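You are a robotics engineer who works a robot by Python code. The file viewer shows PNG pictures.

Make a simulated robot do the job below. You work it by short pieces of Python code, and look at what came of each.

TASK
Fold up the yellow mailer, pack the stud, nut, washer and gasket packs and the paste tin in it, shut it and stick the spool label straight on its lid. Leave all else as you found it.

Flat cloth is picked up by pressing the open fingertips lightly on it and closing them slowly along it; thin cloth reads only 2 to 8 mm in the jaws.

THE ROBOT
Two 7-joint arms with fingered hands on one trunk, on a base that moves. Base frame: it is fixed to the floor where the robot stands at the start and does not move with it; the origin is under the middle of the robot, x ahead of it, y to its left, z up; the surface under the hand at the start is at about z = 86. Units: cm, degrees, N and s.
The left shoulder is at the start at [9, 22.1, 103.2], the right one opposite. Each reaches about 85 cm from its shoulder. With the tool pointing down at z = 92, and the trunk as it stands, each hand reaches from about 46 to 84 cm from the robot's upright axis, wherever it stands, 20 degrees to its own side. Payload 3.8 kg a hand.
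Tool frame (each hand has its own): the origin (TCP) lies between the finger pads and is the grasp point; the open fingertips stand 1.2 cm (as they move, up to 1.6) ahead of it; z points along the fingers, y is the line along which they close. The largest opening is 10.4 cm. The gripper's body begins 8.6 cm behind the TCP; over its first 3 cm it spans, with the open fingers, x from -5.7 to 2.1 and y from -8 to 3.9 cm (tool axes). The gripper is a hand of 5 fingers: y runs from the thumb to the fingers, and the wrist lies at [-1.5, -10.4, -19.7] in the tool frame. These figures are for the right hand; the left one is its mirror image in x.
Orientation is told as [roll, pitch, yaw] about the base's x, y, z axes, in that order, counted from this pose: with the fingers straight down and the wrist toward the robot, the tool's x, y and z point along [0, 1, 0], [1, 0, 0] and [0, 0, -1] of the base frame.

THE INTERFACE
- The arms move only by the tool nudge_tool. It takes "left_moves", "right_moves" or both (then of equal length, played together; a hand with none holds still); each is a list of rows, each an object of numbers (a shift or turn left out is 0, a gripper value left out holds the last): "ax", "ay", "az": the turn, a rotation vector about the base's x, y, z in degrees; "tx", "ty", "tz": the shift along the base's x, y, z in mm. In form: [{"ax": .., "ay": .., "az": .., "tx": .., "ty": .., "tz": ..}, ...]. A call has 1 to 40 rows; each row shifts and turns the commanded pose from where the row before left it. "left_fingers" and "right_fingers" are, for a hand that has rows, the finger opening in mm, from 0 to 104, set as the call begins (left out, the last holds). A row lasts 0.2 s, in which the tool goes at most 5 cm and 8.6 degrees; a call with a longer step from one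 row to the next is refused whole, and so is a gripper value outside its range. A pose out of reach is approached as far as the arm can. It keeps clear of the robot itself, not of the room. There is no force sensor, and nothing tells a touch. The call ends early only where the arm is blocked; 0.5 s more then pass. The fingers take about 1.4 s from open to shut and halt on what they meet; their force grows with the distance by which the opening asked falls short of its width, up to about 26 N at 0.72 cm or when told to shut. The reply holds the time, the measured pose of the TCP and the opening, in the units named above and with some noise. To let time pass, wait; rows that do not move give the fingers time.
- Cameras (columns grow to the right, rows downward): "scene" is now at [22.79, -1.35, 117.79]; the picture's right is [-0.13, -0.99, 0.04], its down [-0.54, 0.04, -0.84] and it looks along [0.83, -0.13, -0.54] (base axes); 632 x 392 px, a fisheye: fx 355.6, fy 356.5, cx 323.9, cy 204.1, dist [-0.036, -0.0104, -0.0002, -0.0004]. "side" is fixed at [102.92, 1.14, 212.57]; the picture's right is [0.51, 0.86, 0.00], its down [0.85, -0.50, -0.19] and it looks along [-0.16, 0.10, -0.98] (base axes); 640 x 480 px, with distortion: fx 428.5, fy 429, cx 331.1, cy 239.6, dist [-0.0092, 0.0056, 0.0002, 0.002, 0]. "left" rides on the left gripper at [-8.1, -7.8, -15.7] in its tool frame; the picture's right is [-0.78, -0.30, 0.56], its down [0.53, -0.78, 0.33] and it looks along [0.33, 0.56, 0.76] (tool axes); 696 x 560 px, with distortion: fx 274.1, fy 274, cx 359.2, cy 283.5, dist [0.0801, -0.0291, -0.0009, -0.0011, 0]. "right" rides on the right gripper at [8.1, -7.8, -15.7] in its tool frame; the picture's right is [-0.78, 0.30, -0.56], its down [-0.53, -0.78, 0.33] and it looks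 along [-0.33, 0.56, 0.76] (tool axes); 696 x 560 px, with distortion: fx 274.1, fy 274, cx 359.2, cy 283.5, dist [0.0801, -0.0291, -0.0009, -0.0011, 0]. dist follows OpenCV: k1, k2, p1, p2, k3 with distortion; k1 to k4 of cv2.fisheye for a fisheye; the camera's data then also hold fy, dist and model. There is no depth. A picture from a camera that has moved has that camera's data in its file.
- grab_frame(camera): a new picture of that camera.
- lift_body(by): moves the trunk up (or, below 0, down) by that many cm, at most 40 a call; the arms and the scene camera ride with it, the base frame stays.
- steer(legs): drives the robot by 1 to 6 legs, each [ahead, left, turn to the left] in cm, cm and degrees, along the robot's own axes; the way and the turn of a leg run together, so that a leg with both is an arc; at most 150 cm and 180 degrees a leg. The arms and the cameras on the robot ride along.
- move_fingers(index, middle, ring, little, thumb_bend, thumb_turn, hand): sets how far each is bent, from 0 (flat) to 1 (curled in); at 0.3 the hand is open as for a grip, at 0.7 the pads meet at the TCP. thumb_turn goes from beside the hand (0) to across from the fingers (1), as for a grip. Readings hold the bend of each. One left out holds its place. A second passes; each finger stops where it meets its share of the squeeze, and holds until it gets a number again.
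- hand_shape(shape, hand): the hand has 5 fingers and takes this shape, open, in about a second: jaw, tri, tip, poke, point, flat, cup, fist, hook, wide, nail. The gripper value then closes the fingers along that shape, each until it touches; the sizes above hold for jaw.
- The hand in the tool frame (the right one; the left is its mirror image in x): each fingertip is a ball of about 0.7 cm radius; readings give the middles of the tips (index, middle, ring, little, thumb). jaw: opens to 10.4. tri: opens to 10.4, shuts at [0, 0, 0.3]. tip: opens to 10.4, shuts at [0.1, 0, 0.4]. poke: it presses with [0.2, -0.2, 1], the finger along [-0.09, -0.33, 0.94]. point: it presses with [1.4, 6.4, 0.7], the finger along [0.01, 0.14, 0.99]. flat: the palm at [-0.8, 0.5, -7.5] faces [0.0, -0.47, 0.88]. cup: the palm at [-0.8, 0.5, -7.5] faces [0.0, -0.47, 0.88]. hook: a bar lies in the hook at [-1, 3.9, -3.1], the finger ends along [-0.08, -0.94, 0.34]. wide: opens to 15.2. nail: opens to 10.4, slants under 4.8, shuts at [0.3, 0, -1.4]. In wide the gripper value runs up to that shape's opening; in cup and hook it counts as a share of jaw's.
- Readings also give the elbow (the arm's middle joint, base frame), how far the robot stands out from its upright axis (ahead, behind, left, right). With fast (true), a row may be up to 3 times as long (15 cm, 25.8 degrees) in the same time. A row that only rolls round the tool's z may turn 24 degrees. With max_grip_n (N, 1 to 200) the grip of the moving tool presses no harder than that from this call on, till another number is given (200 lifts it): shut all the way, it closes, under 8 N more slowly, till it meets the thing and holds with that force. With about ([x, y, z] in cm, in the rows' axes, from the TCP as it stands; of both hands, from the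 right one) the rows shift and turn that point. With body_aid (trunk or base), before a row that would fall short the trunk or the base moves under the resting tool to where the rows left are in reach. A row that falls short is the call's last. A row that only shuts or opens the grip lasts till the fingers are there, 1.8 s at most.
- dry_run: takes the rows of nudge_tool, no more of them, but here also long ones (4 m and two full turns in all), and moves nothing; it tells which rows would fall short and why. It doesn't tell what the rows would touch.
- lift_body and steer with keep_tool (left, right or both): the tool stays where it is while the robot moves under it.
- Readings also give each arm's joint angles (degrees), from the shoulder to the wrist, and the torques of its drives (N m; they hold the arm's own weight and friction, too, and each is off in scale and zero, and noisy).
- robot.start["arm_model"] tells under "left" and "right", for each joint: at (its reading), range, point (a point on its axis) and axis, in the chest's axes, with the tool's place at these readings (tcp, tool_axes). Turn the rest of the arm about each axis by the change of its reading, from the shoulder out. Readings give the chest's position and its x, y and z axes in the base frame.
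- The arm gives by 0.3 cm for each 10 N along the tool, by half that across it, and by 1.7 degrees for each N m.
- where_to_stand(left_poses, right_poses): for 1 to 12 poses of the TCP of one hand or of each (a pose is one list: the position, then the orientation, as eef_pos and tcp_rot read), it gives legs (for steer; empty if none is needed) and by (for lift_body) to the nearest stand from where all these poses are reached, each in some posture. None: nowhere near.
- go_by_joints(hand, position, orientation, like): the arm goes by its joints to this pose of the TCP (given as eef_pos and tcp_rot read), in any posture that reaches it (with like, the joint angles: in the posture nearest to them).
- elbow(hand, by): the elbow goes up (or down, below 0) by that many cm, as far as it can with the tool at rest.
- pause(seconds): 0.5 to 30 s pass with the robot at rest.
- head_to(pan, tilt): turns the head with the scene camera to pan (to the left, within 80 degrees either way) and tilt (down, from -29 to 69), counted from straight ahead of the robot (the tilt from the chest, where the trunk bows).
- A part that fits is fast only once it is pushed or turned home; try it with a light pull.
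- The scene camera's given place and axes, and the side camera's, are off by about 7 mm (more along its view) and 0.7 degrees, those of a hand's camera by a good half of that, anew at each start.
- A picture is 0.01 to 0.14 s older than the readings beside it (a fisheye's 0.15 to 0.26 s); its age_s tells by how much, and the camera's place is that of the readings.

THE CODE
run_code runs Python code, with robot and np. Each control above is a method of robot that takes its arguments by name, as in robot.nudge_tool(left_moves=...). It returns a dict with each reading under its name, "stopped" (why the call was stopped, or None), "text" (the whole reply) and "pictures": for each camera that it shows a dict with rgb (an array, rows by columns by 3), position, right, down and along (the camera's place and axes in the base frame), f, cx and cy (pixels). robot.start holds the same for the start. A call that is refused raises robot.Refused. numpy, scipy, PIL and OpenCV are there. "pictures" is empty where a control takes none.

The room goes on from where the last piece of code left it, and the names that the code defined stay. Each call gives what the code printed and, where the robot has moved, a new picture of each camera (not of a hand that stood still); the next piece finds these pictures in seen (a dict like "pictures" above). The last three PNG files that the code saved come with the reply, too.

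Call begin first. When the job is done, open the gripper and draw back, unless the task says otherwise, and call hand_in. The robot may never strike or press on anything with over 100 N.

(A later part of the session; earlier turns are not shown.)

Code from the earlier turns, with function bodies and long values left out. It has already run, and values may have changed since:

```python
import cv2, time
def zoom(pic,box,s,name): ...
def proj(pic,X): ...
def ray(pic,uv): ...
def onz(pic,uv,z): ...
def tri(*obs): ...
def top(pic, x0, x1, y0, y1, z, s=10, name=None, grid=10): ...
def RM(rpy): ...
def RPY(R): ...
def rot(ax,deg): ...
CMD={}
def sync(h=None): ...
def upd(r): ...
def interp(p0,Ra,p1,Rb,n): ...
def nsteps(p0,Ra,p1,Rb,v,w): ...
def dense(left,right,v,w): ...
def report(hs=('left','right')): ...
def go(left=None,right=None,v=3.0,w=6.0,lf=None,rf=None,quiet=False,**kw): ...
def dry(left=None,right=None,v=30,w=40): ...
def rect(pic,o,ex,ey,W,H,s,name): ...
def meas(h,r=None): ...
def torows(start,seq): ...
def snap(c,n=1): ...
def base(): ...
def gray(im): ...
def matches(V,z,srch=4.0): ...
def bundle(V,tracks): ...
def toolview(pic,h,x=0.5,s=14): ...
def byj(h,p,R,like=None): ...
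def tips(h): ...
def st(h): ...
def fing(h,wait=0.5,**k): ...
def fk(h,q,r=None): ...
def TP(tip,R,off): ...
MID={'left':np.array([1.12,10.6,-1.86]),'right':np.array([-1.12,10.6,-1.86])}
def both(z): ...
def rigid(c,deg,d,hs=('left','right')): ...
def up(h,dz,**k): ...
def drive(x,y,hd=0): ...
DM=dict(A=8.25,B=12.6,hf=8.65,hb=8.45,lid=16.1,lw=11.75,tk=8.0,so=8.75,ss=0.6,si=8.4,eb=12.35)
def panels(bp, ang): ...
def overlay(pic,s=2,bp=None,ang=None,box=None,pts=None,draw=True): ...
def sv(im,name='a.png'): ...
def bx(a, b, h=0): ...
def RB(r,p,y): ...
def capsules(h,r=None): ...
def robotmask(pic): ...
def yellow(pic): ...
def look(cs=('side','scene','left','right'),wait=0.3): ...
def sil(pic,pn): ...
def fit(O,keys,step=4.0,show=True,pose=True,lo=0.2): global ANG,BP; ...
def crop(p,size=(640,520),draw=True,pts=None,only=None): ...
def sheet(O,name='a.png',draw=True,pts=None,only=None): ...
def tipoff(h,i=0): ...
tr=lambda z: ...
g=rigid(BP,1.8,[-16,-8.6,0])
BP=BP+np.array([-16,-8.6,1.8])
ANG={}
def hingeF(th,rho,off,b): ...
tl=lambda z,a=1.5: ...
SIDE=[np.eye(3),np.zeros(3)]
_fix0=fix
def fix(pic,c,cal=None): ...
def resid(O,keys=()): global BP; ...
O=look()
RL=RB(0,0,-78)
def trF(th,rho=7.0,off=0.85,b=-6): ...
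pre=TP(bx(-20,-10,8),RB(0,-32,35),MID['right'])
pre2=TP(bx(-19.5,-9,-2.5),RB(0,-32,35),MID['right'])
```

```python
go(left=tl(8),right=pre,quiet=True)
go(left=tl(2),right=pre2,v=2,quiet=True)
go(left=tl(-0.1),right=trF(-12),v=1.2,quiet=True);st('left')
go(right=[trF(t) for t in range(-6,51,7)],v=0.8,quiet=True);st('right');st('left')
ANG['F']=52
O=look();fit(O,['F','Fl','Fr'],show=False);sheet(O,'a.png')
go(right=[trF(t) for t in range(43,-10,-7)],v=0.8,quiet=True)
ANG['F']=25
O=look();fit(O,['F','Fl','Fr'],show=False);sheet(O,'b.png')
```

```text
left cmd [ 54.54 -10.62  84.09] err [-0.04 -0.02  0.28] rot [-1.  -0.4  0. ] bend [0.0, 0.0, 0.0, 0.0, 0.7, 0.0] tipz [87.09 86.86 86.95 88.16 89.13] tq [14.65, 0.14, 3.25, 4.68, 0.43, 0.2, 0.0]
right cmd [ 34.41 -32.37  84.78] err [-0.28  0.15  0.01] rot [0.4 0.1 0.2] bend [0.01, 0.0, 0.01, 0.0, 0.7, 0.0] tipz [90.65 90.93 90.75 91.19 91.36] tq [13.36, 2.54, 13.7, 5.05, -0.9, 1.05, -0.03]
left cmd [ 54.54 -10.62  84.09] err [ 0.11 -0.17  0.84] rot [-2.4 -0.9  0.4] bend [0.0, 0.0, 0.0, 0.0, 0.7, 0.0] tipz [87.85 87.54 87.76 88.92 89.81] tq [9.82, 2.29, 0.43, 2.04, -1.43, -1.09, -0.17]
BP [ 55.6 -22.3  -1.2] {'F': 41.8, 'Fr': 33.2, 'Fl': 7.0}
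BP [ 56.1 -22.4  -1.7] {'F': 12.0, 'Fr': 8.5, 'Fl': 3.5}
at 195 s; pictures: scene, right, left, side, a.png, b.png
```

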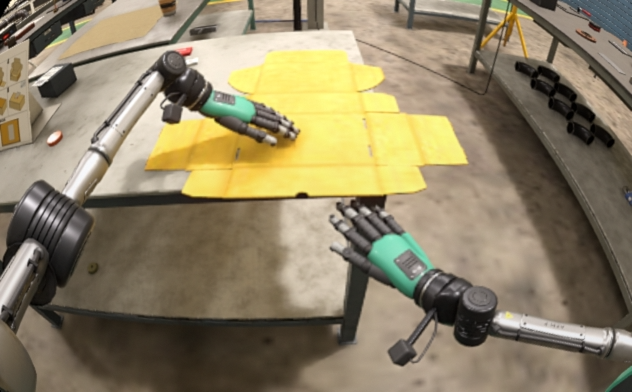

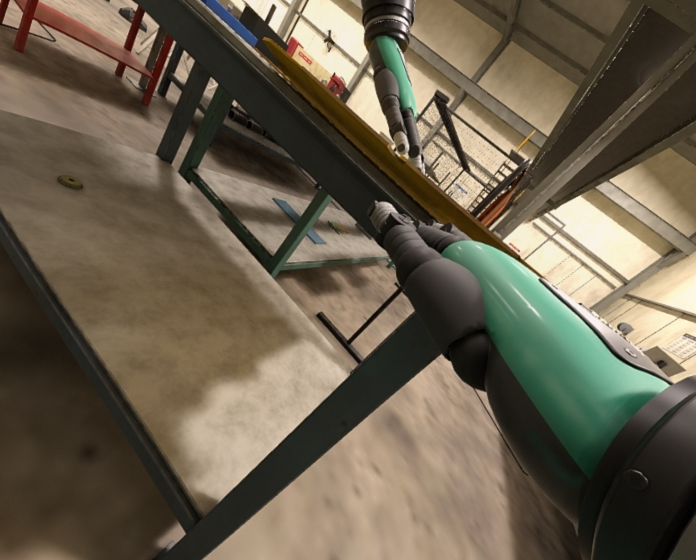

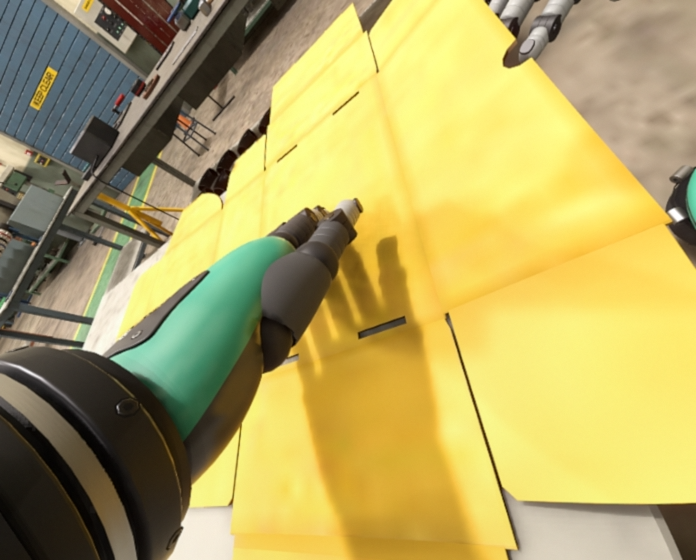

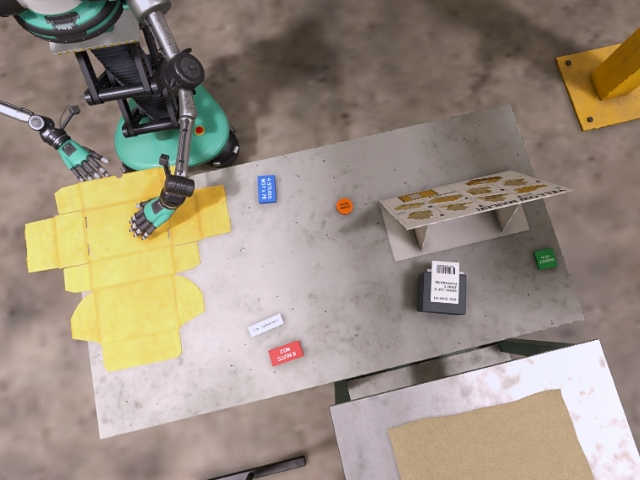

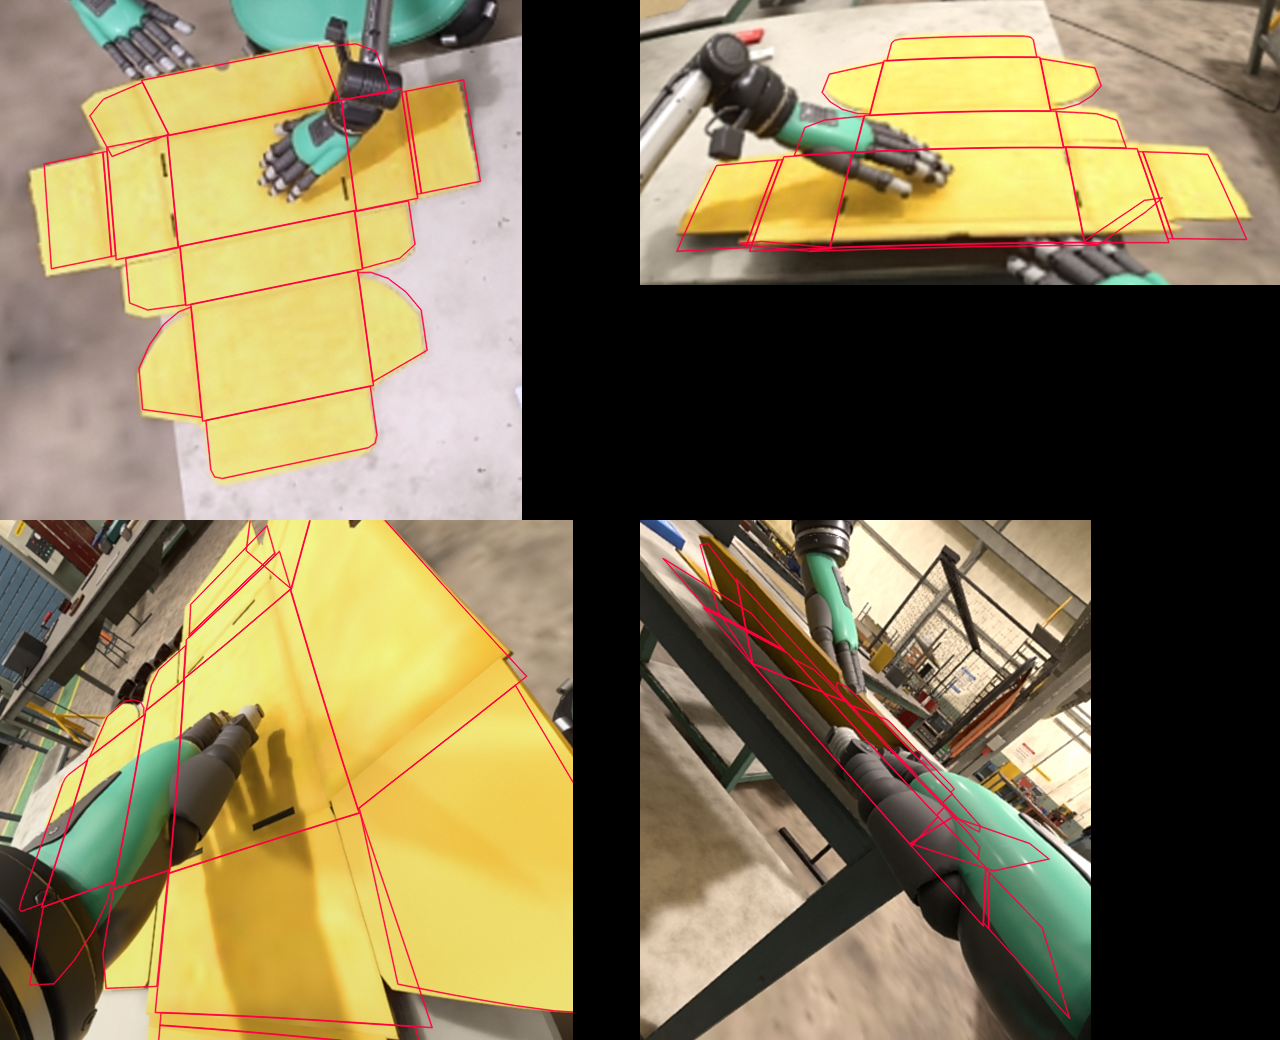

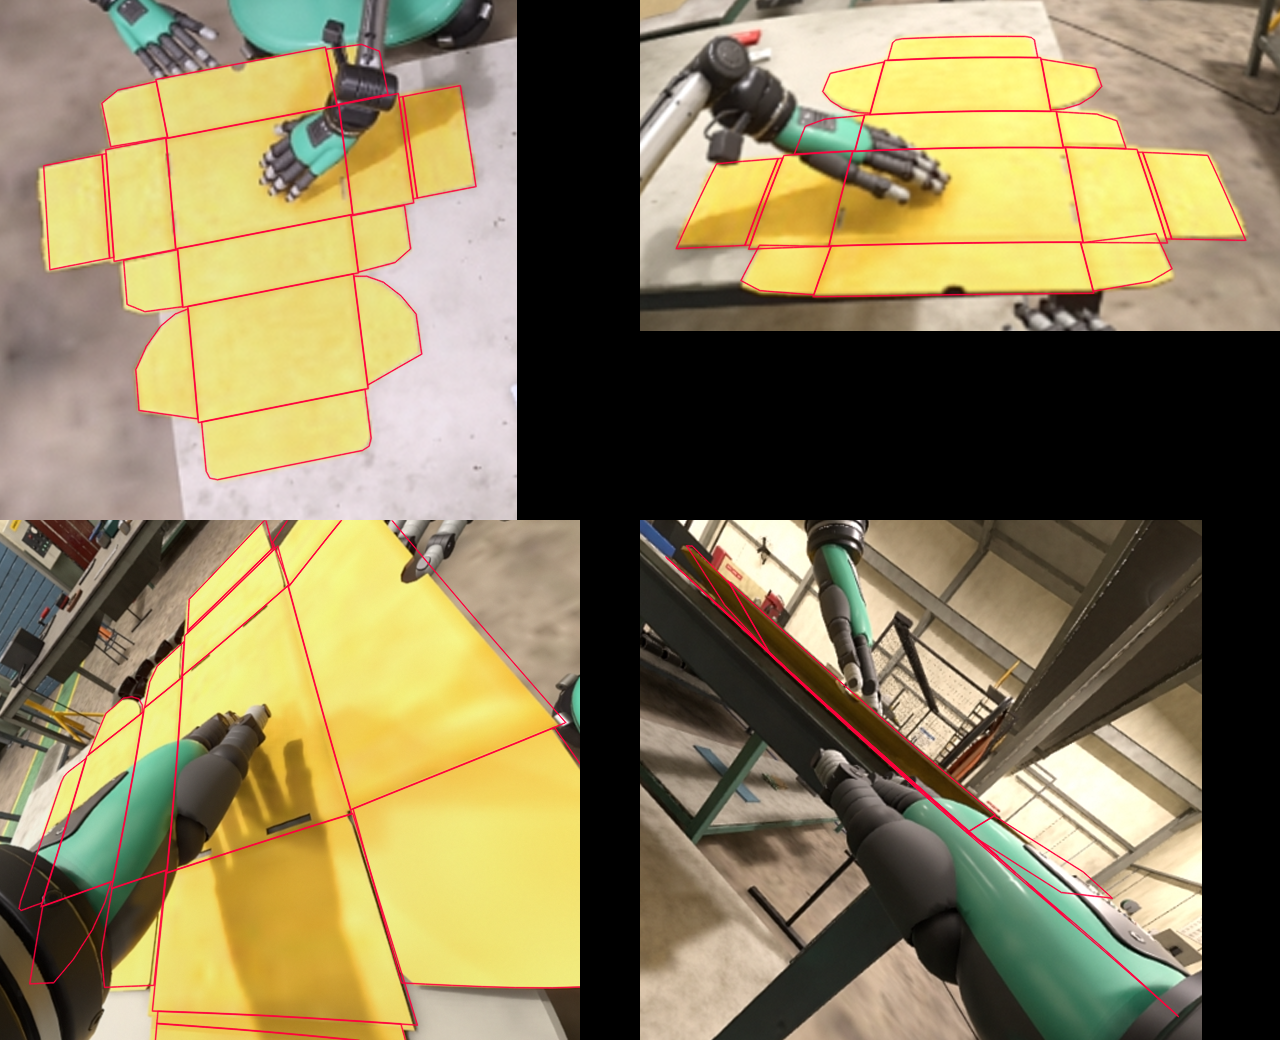

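```python
up('left',8,quiet=True)
upd(robot.hand_shape(shape='jaw',hand='left'))
RL=RB(0,0,-86)
hl=lambda z,a=-1.8,b=1:(bx(a,b,z),RL)
print(dry(left=[hl(8),hl(1)])[:100])
go(left=hl(8),lf=104,quiet=True);go(left=hl(2.2),v=2,quiet=True);go(left=hl(1.0),v=0.6,quiet=True);st('left')
def trF(th,rho=7.2,off=0.95,b=-3): return TP(hingeF(th,rho,off,b),RB(0,-32+max(th,0)*0.15,22),MID['right'])
print(dry(right=[trF(0),trF(45),trF(90),trF(125)])[:100])
go(right=[trF(t) for t in range(0,57,7)],v=0.8,quiet=True);st('right');st('left')
go(right=[trF(t) for t in range(63,106,7)],v=0.8,quiet=True);st('right');st('left')
ANG={'F':104}
O=look();fit(O,['F'],show=False);sheet(O,'a.png')
go(right=[trF(t) for t in range(98,55,-7)],v=0.8,quiet=True)
ANG['F']=80
O=look();fit(O,['F'],show=False);sheet(O,'b.png')
```

```text
every row is in reach
left fingertips at the last pose, as now bent (base frame): [[43.2, -42.2, 86.
left cmd [ 54.33 -21.35  87.05] err [-0.02  0.04  0.25] rot [-0.6 -0.2  0.1] bend [0.31, 0.3, 0.3, 0.31, 0.36, 0.97] tipz [87.   86.94 87.32 89.18 87.1 ] tq [15.73, -0.92, 2.07, 4.29, 0.18, 0.34, 0.01]
every row is in reach
right fingertips at the last pose, as now bent (base frame): [[39.6, -37.2, 92
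right cmd [ 34.15 -27.07  85.54] err [-0.28  0.02  0.04] rot [-0.1  0.3 -0.3] bend [0.01, 0.01, 0.0, 0.0, 0.7, 0.0] tipz [91.24 91.06 91.34 91.89 92.05] tq [13.02, 2.07, 11.7, 6.79, -1.27, 0.81, 0.0]
left cmd [ 54.33 -21.35  87.05] err [ 0.02 -0.14  0.53] rot [-0.9 -0.4  0.4] bend [0.31, 0.3, 0.3, 0.31, 0.31, 0.97] tipz [87.3  87.22 87.64 89.51 87.3 ] tq [13.19, -1.18, 1.21, 3.39, -0.18, -0.74, -0.07]
right cmd [ 39.27 -27.48  88.5 ] err [-0.25  0.05  0.13] rot [ 0.1 -0.2  0.1] bend [0.02, 0.01, 0.0, 0.0, 0.7, 0.0] tipz [93.18 93.03 93.72 94.25 94.66] tq [15.37, 1.08, 12.54, 4.61, -1.03, 1.18, 0.0]
left cmd [ 54.33 -21.35  87.05] err [-0.07  0.11  0.41] rot [-0.9 -0.4  0.4] bend [0.31, 0.3, 0.3, 0.31, 0.34, 0.97] tipz [87.18 87.16 87.52 89.39 87.3 ] tq [14.54, -1.17, 1.61, 3.47, -0.04, -0.55, -0.13]
BP [ 56.7 -23.   -1.1] {'F': 93.8}
BP [ 56.4  -23.05  -1.  ] {'F': 71.8}
at 217 s; pictures: scene, right, left, side, a.png, b.png
```

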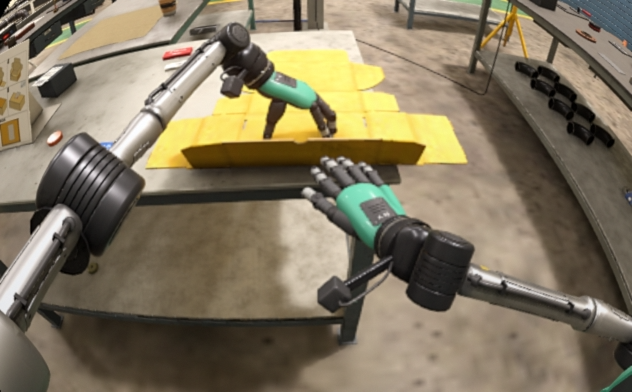

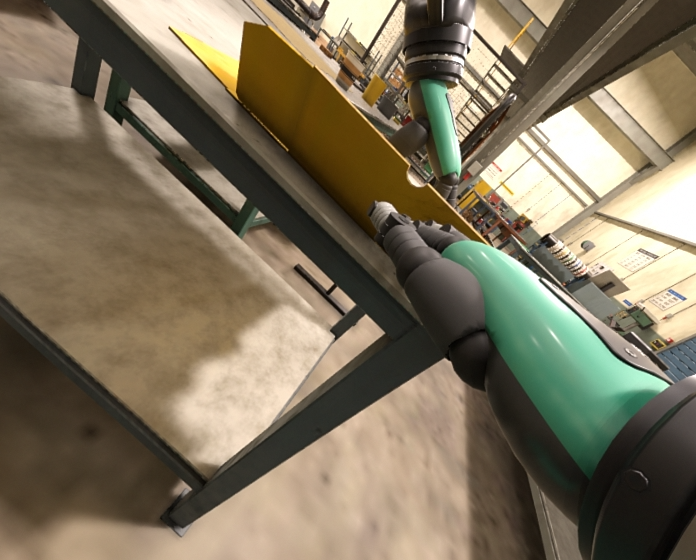

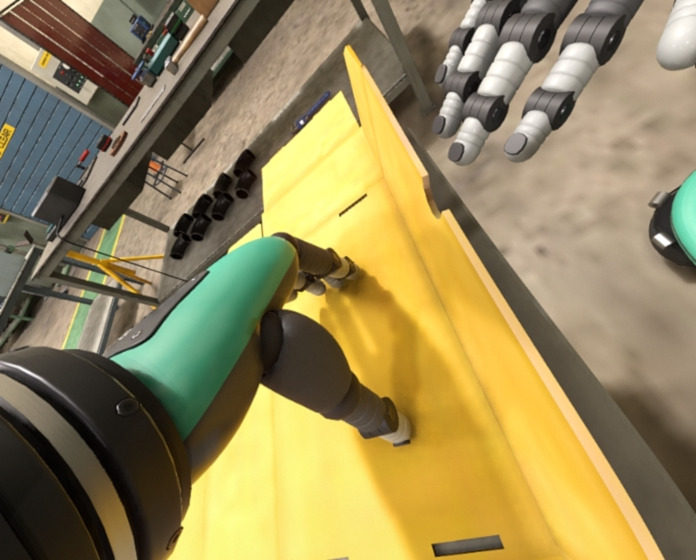

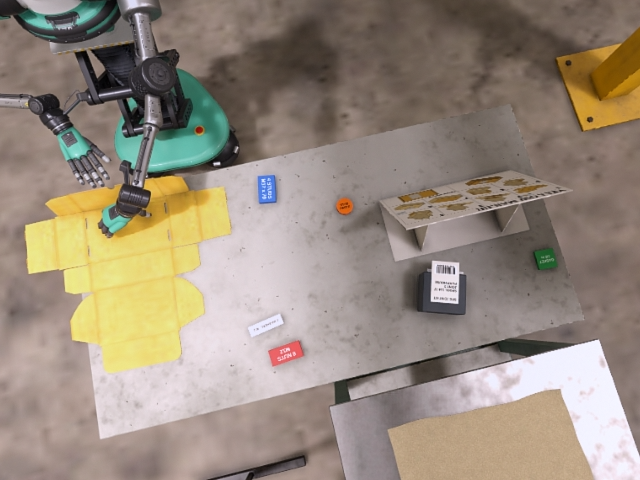

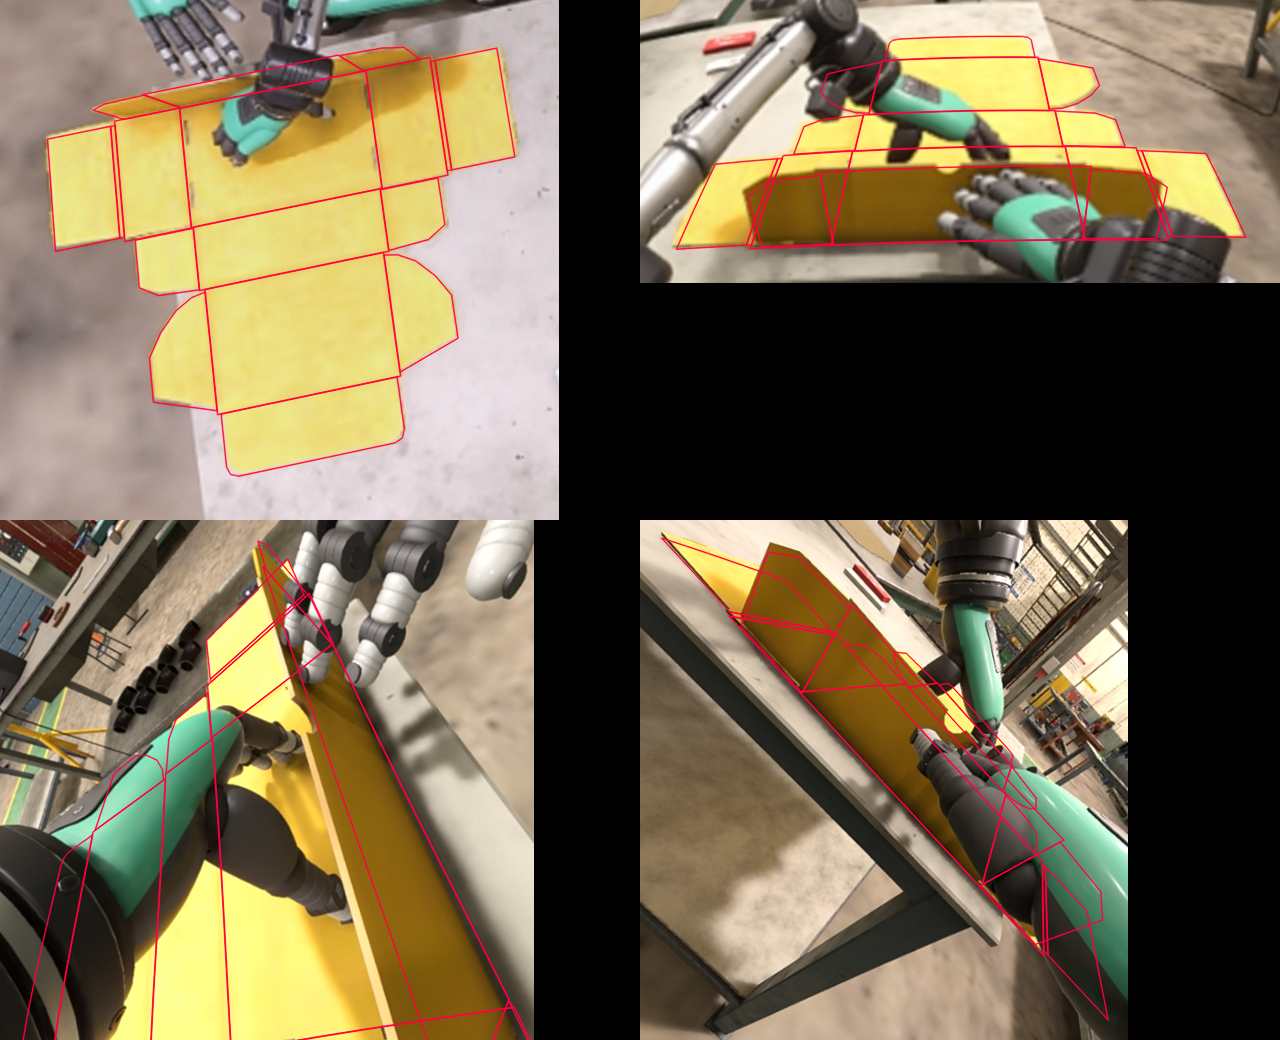

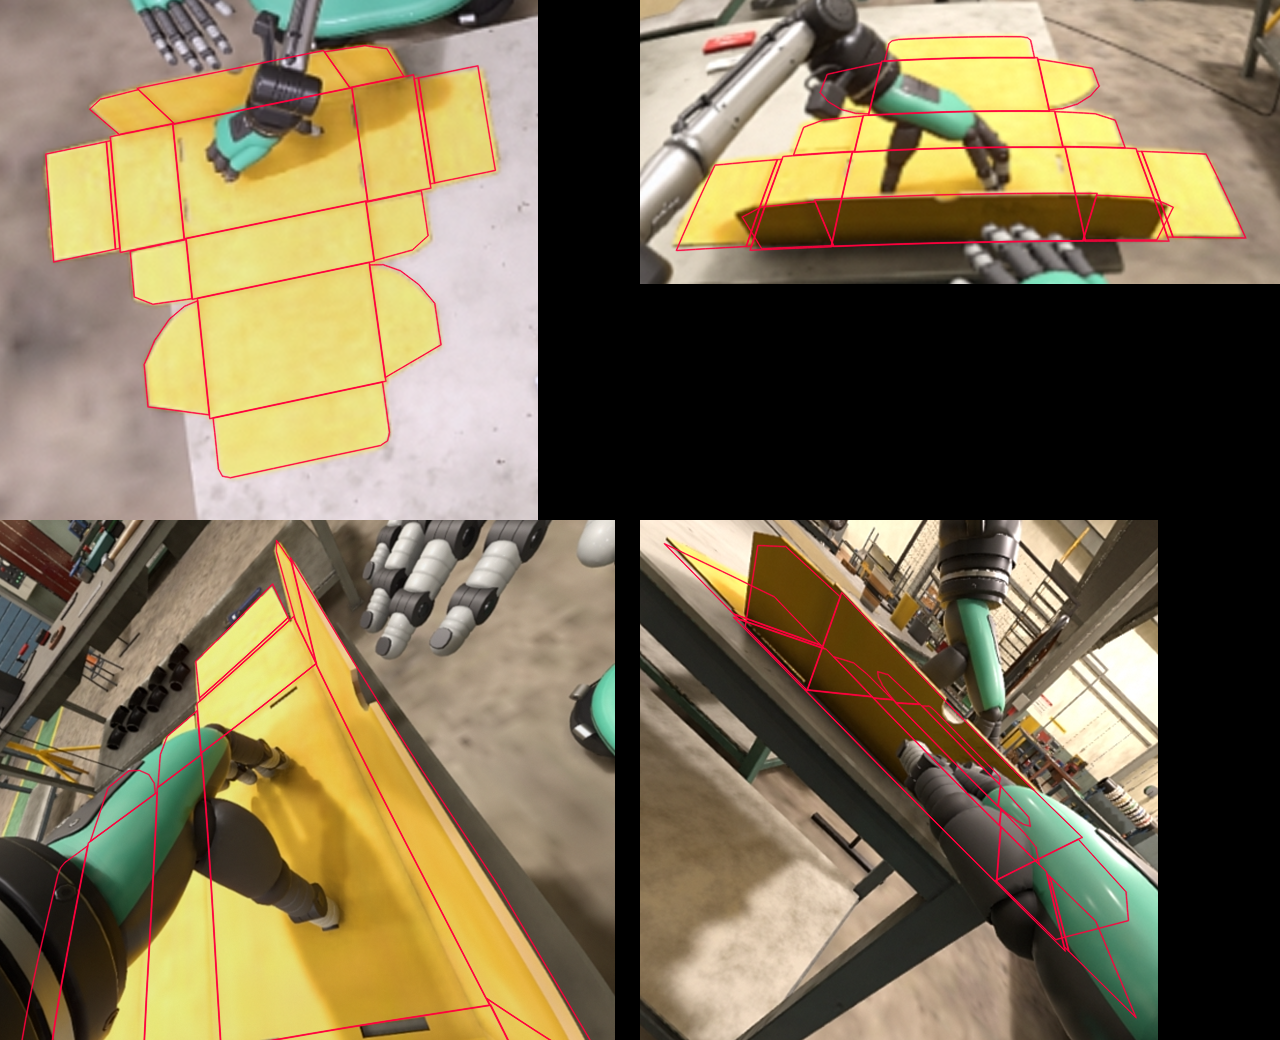

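```python
from matplotlib.path import Path as _P
```

```text
Traceback (most recent call last):
  File "code33", line 2, in <module>
    from matplotlib.path import Path as _P
ModuleNotFoundError: No module named 'matplotlib'
at 217 s; pictures: none, as the robot has not moved
```

```python
DM['ear']=7.9
import inspect
def edgepts(pn,ds=0.8):
    X=[];T=[];I=[]
    for i,(k,(Pp,fr)) in enumerate(pn.items()):
        for j in range(len(Pp)):
            a,b=Pp[j],Pp[(j+1)%len(Pp)];L=np.linalg.norm(b-a);n=max(1,int(round(L/ds)))
            t=(np.arange(n)+.5)/n;X.append(a+t[:,None]*(b-a));T.append(np.tile((b-a)/n,(n,1)));I.append(np.full(n,i))
    return np.concatenate(X),np.concatenate(T),np.concatenate(I)
def visible(pn,X,I,C,eps=0.35):
    vis=np.ones(len(X),bool);D=X-C;Ld=np.linalg.norm(D,axis=1)
    for i,(k,(Pp,(o,h,d,n))) in enumerate(pn.items()):
        den=D@n;t=((o-C)@n)/np.where(abs(den)<1e-9,1e-9,den)
        m=(t>0)&((1-t)*Ld>eps)&(I!=i)&vis
        if not m.any():continue
        H=C+D[m]*t[m,None]-o;u=H@h;v=H@d;pu=(Pp-o)@h;pv=(Pp-o)@d
        du=np.roll(pu,-1)-pu;dv=np.roll(pv,-1)-pv
        cr=du[None]*(v[:,None]-pv[None])-dv[None]*(u[:,None]-pu[None])
        ins=(cr>=0).all(1)|(cr<=0).all(1);vis[np.where(m)[0][ins]]=False
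    return vis
def overlay(pic,s=2,bp=None,ang=None,box=None,pts=None,draw=True):
    im=cv2.resize(pic['rgb'],None,fx=s,fy=s,interpolation=cv2.INTER_CUBIC)
    if draw:
        pn=panels(BP if bp is None else bp,ANG if ang is None else ang);X,T,I=edgepts(pn,0.7);v=visible(pn,X,I,pic['position'])
        U=(proj(pic,X[v]-T[v]*0.3)+.5)*s-.5;W=(proj(pic,X[v]+T[v]*0.3)+.5)*s-.5
        for u,w in zip(U,W):
            if min(u.min(),w.min())>-3000: cv2.line(im,tuple(np.round(u*8).astype(int).tolist()),tuple(np.round(w*8).astype(int).tolist()),(255,0,60),1,cv2.LINE_AA,3)
    if pts is not None:
        for u in (proj(pic,pts)+0.5)*s-0.5: cv2.circle(im,(int(u[0]),int(u[1])),4,(0,80,255),1,cv2.LINE_AA)
    if box is not None: im=im[int(box[1]*s):int(box[3]*s),int(box[0]*s):int(box[2]*s)]
    return im
from scipy.ndimage import map_coordinates
def grads(p,sg):
    key=('G',sg)
    if key not in p:
        im=p['rgb'].astype(np.float32);ch=[np.log(im[...,0]+40),np.log(im[...,2]+60)*0.6]
        G=[]
        for c in ch:
            c=cv2.GaussianBlur(c,(0,0),sg);G.append((cv2.Sobel(c,cv2.CV_32F,1,0)/8*sg*2.5,cv2.Sobel(c,cv2.CV_32F,0,1)/8*sg*2.5))
        near=cv2.dilate((p['Y']>0.5).astype(np.uint8),np.ones((2*int(sg*1.5)+3,)*2))
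        rb=1-cv2.dilate((p['M']<0.5).astype(np.uint8),np.ones((2*int(sg)+3,)*2))
        p[key]=(G,near*rb)
    return p[key]
def fit(O,keys,step=4.0,show=True,pose=True,lo=0.25,lam=6.0):
    global BP,ANG
    wt={'side':4.0,'scene':2.0,'left':0.5,'right':0.5}
    def loss(bp,an,sg):
        pn=panels(bp,an);X,T,I=edgepts(pn,1.0);tot=0
        for c,p in O.items():
            l=float((np.abs(sil(p,pn)-p['Y'])*p['M']).sum())
            v=visible(pn,X,I,p['position']);u=proj(p,X[v]);w=proj(p,X[v]+T[v]*0.05);H,W=p['Y'].shape
            ok=(u[:,0]>1)&(u[:,0]<W-2)&(u[:,1]>1)&(u[:,1]<H-2)&(w[:,0]>-3000);u=u[ok];t=(w[ok]-u)*20
            if len(u):
                G,m=grads(p,sg*(2 if c in('left','right') else 1));e=0;co=[u[:,1],u[:,0]];Lt=np.linalg.norm(t,axis=1)+1e-6
                for gx,gy in G: e=e+((map_coordinates(gx,co,order=1)*t[:,1]-map_coordinates(gy,co,order=1)*t[:,0])/Lt)**2
                e=np.tanh(np.sqrt(e)/0.25)*m[u[:,1].round().astype(int),u[:,0].round().astype(int)]
                l-=lam*float((e*np.minimum(Lt,14)).sum())*0.5
            tot+=wt[c.rstrip('0123456789')]*l
        return tot
    bp=BP.copy();an=dict(ANG)
    ks=([0,1,2] if pose else [])+list(keys)
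    while step>=lo:
        sg=2.5 if step>=2 else 1.0;best=loss(bp,an,sg)
        for it in range(8):
            imp=False
            for k in ks:
                for s_ in (1,-1):
                    moved=False
                    while True:
                        b2=bp.copy();a2=dict(an)
                        if k in(0,1):b2[k]+=s_*step*0.15
                        elif k==2:b2[2]+=s_*step*0.3
                        elif isinstance(k,tuple): a2[k[0]]=a2.get(k[0],0)+s_*step;a2[k[1]]=a2.get(k[1],0)-s_*step*k[2]
                        else:a2[k]=a2.get(k,0)+s_*step
                        l=loss(b2,a2,sg)
                        if l<best-2: best,bp,an,imp,moved=l,b2,a2,True,True
                        else: break
                    if moved:break
            if not imp:break
        step/=2
    BP,ANG=bp,an;print('BP',BP,{k:round(v,1) for k,v in ANG.items()})
    if show: sheet(O)
t0=time.time();fit(O,['F'],show=False);print(time.time()-t0)
upd(robot.pause(seconds=10));O=look();fit(O,['F'],show=False)
go(right=[trF(t) for t in range(63,106,7)],v=0.8,quiet=True);ANG['F']=103
O=look();fit(O,['F'],show=False);sheet(O,'a.png')
upd(robot.pause(seconds=10))
go(right=[trF(t) for t in range(98,55,-7)],v=0.8,quiet=True);ANG['F']=75
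O=look();fit(O,['F'],show=False);sheet(O,'b.png')
```

```text
BP [ 56.44 -22.94  -1.  ] {'F': 71.5}
1.6059794425964355
BP [ 56.44 -22.94  -1.  ] {'F': 71.5}
BP [ 56.81 -22.71  -1.3 ] {'F': 97.8}
BP [ 55.99 -23.57   0.2 ] {'F': 64.0}
at 247 s; pictures: scene, right, left, side, a.png, b.png
```

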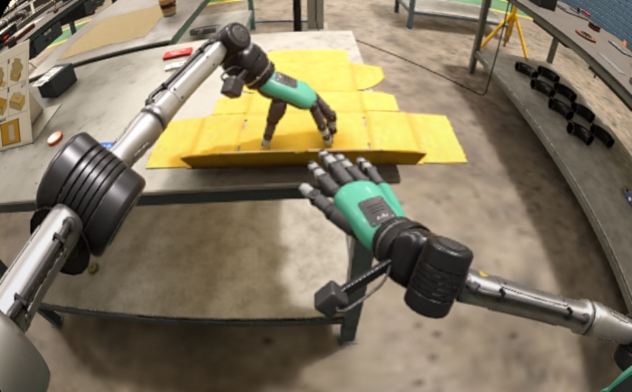

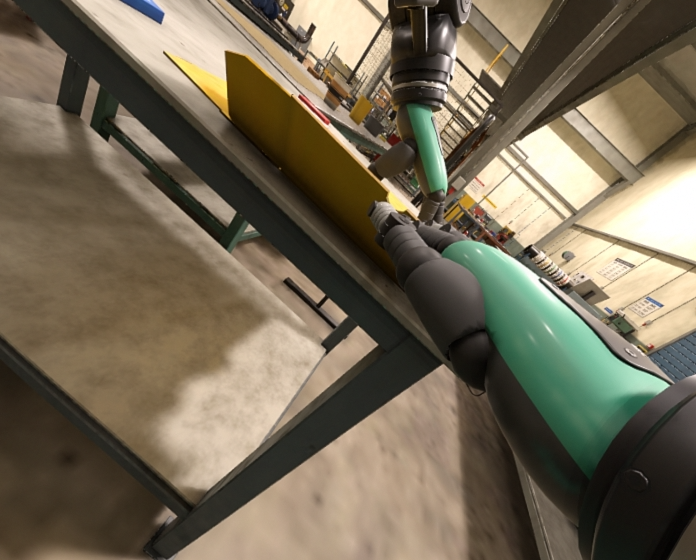

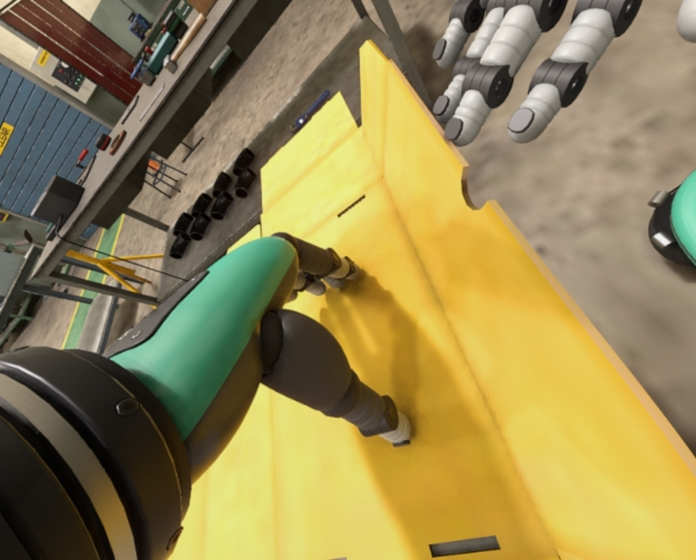

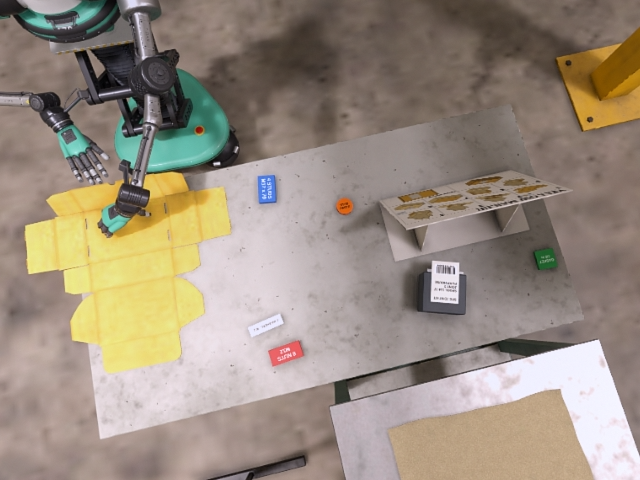

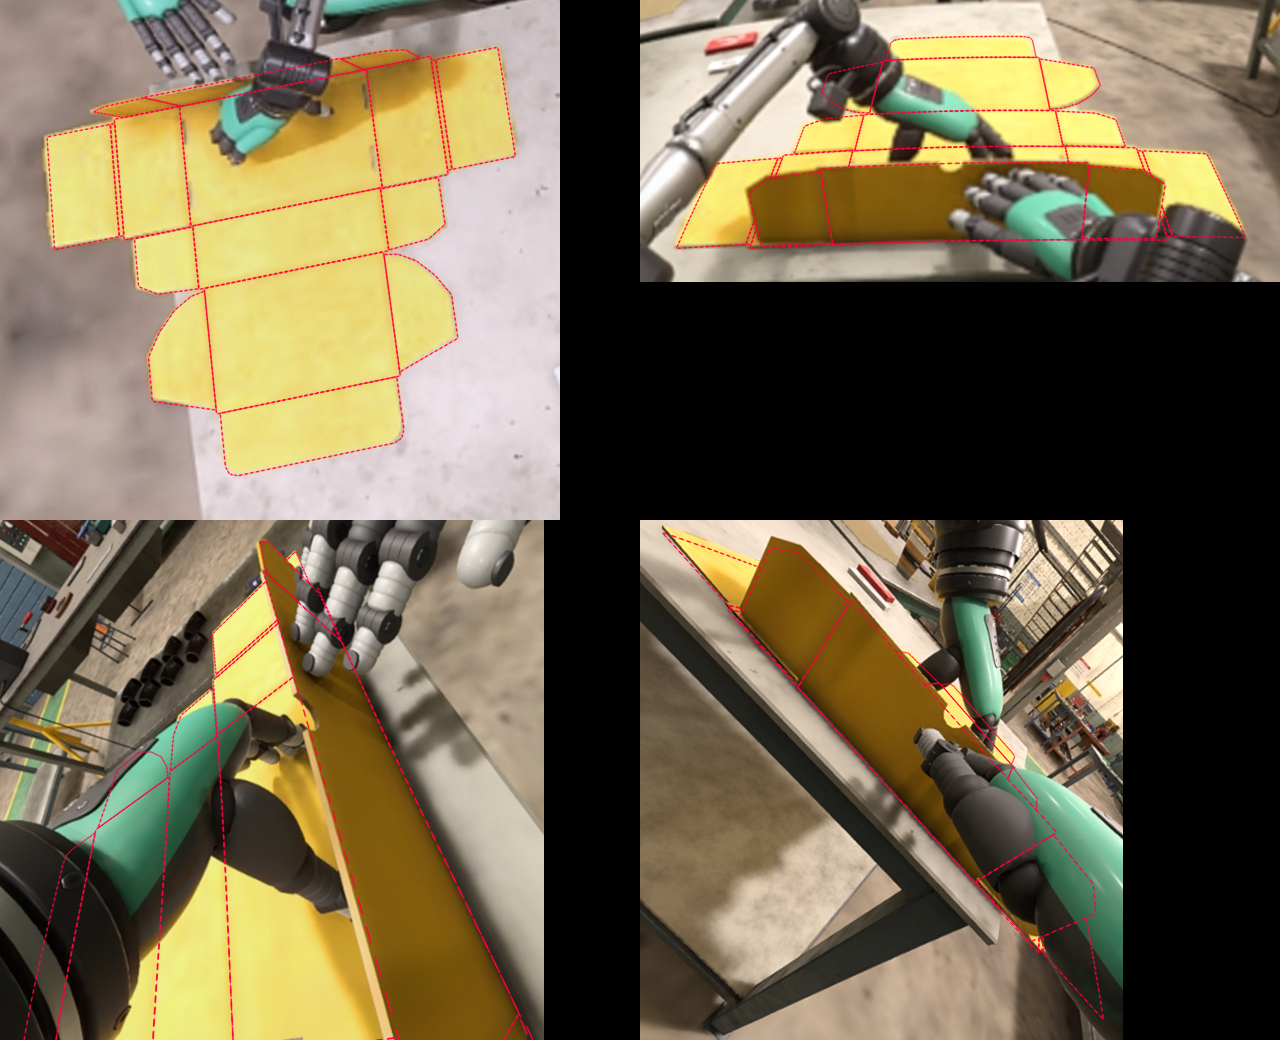

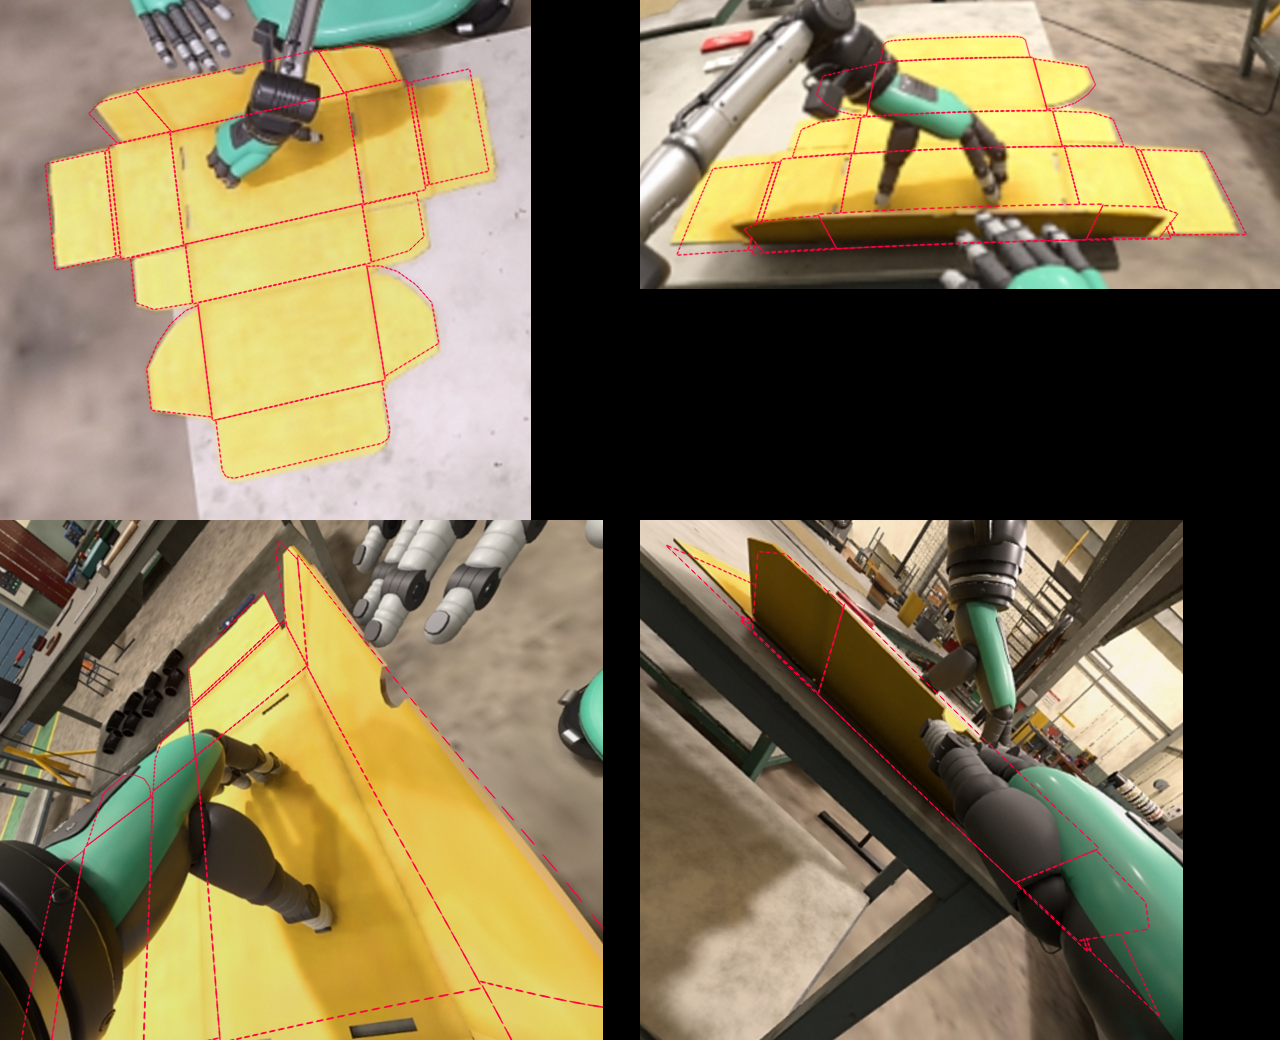

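```python
BP=np.array([56.5,-22.85,-1.2])
go(right=TP(bx(-20,-4,5),CMD['right'][1],MID['right']),v=0.8,quiet=True)
ims=[]
for w in [0.5,5,15]:
    O=look(wait=w);fit(O,['F'],show=False,pose=False,step=2);ims.append(overlay(O['left'],1.0,box=(280,0,696,560)))
sv(np.hstack(ims));st('left')
```

```text
BP [ 56.5  -22.85  -1.2 ] {'F': 51.2}
BP [ 56.5  -22.85  -1.2 ] {'F': 51.2}
BP [ 56.5  -22.85  -1.2 ] {'F': 51.5}
left cmd [ 54.33 -21.35  87.05] err [-0.24  0.06  0.34] rot [-0.7 -0.2 -0.1] bend [0.31, 0.3, 0.3, 0.31, 0.3, 0.97] tipz [87.1  87.03 87.42 89.28 87.16] tq [15.77, -1.06, 2.34, 4.21, 0.07, 0.36, -0.02]
at 271 s; pictures: scene, right, side, a.png
```

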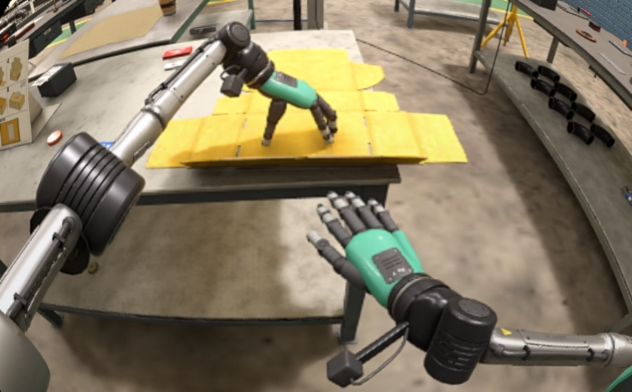

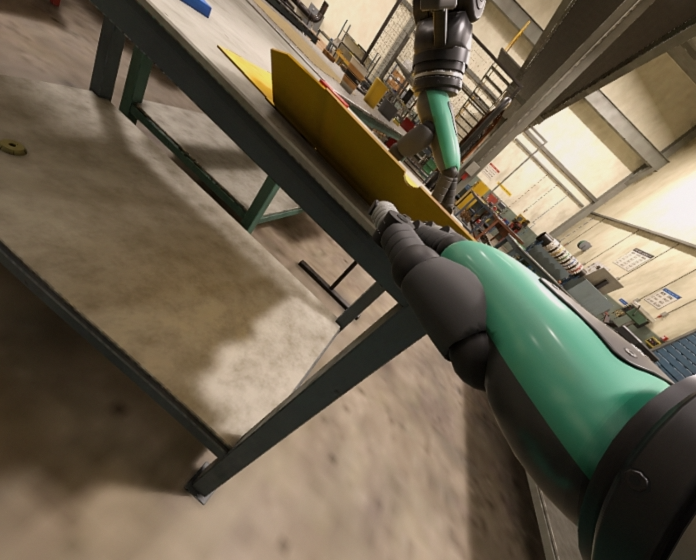

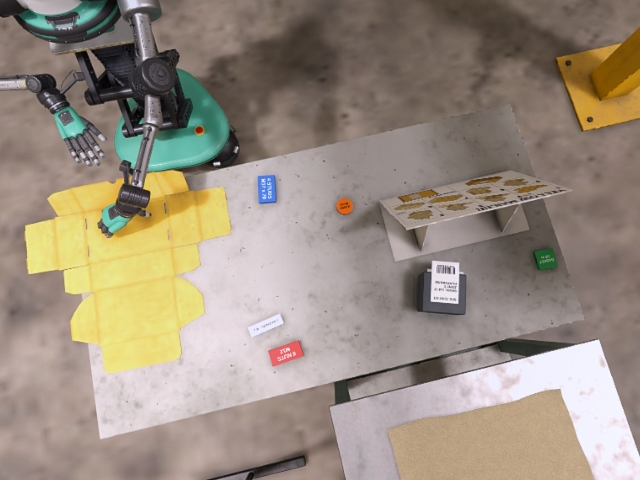

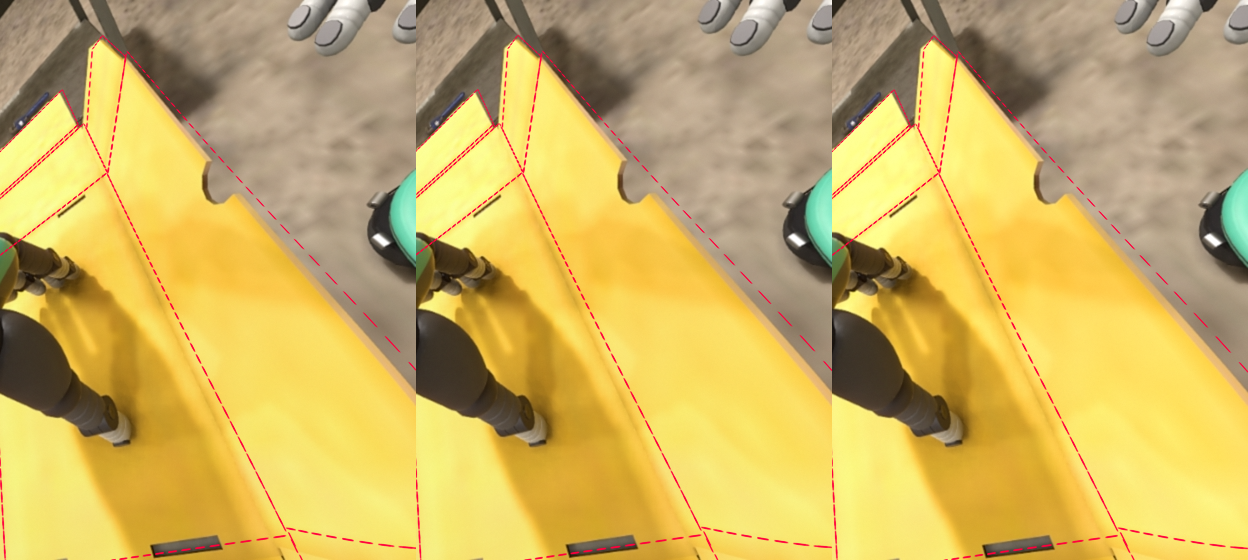

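```python
BP=np.array([56.7,-22.8,-1.3]);ANG['F']=55
def trF(th,rho=6.0,off=0.95,b=-3): return TP(hingeF(th,rho,off,b),RB(0,-33,15),MID['right'])
print(dry(right=[trF(40),trF(90),trF(125)])[:100])
go(right=[TP(bx(-17,-3,3),RB(0,-33,15),MID['right']),trF(42)],v=1.5,quiet=True)
go(right=[trF(t) for t in range(49,106,7)],v=0.8,quiet=True);ANG['F']=103;st('right');st('left')
O=look();fit(O,['F'],show=False,pose=False,step=2);ims=[overlay(O['left'],1.0,box=(280,0,696,560))]
for d in [2.5,3,3]:
    go(right=(CMD['right'][0]-[d,0,0],None),v=0.5,quiet=True);ANG['F']-=12
    O=look();fit(O,['F'],show=False,pose=False);ims.append(overlay(O['left'],1.0,box=(280,0,696,560)))
sv(np.vstack([np.hstack(ims[:2]),np.hstack(ims[2:])]))
```

```text
every row is in reach
right fingertips at the last pose, as now bent (base frame): [[39.7, -37.4, 91
right cmd [ 41.1  -26.4   84.76] err [-0.28  0.17  0.07] rot [-0.1 -0.4 -0.1] bend [0.03, 0.0, 0.0, 0.0, 0.71, 0.0] tipz [91.33 92.28 92.22 92.03 91.85] tq [13.01, 0.66, 10.11, 6.09, -0.84, 0.38, 0.08]
left cmd [ 54.33 -21.35  87.05] err [ 0.06 -0.04  0.33] rot [-0.6 -0.3  0.3] bend [0.31, 0.3, 0.3, 0.31, 0.3, 0.97] tipz [87.08 87.09 87.41 89.27 87.16] tq [15.37, -0.92, 2.23, 4.28, 0.24, -0.36, 0.0]
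BP [ 56.7 -22.8  -1.3] {'F': 96.8}
BP [ 56.7 -22.8  -1.3] {'F': 73.5}
BP [ 56.7 -22.8  -1.3] {'F': 67.0}
BP [ 56.7 -22.8  -1.3] {'F': 67.8}
at 281 s; pictures: scene, right, side, a.png
```

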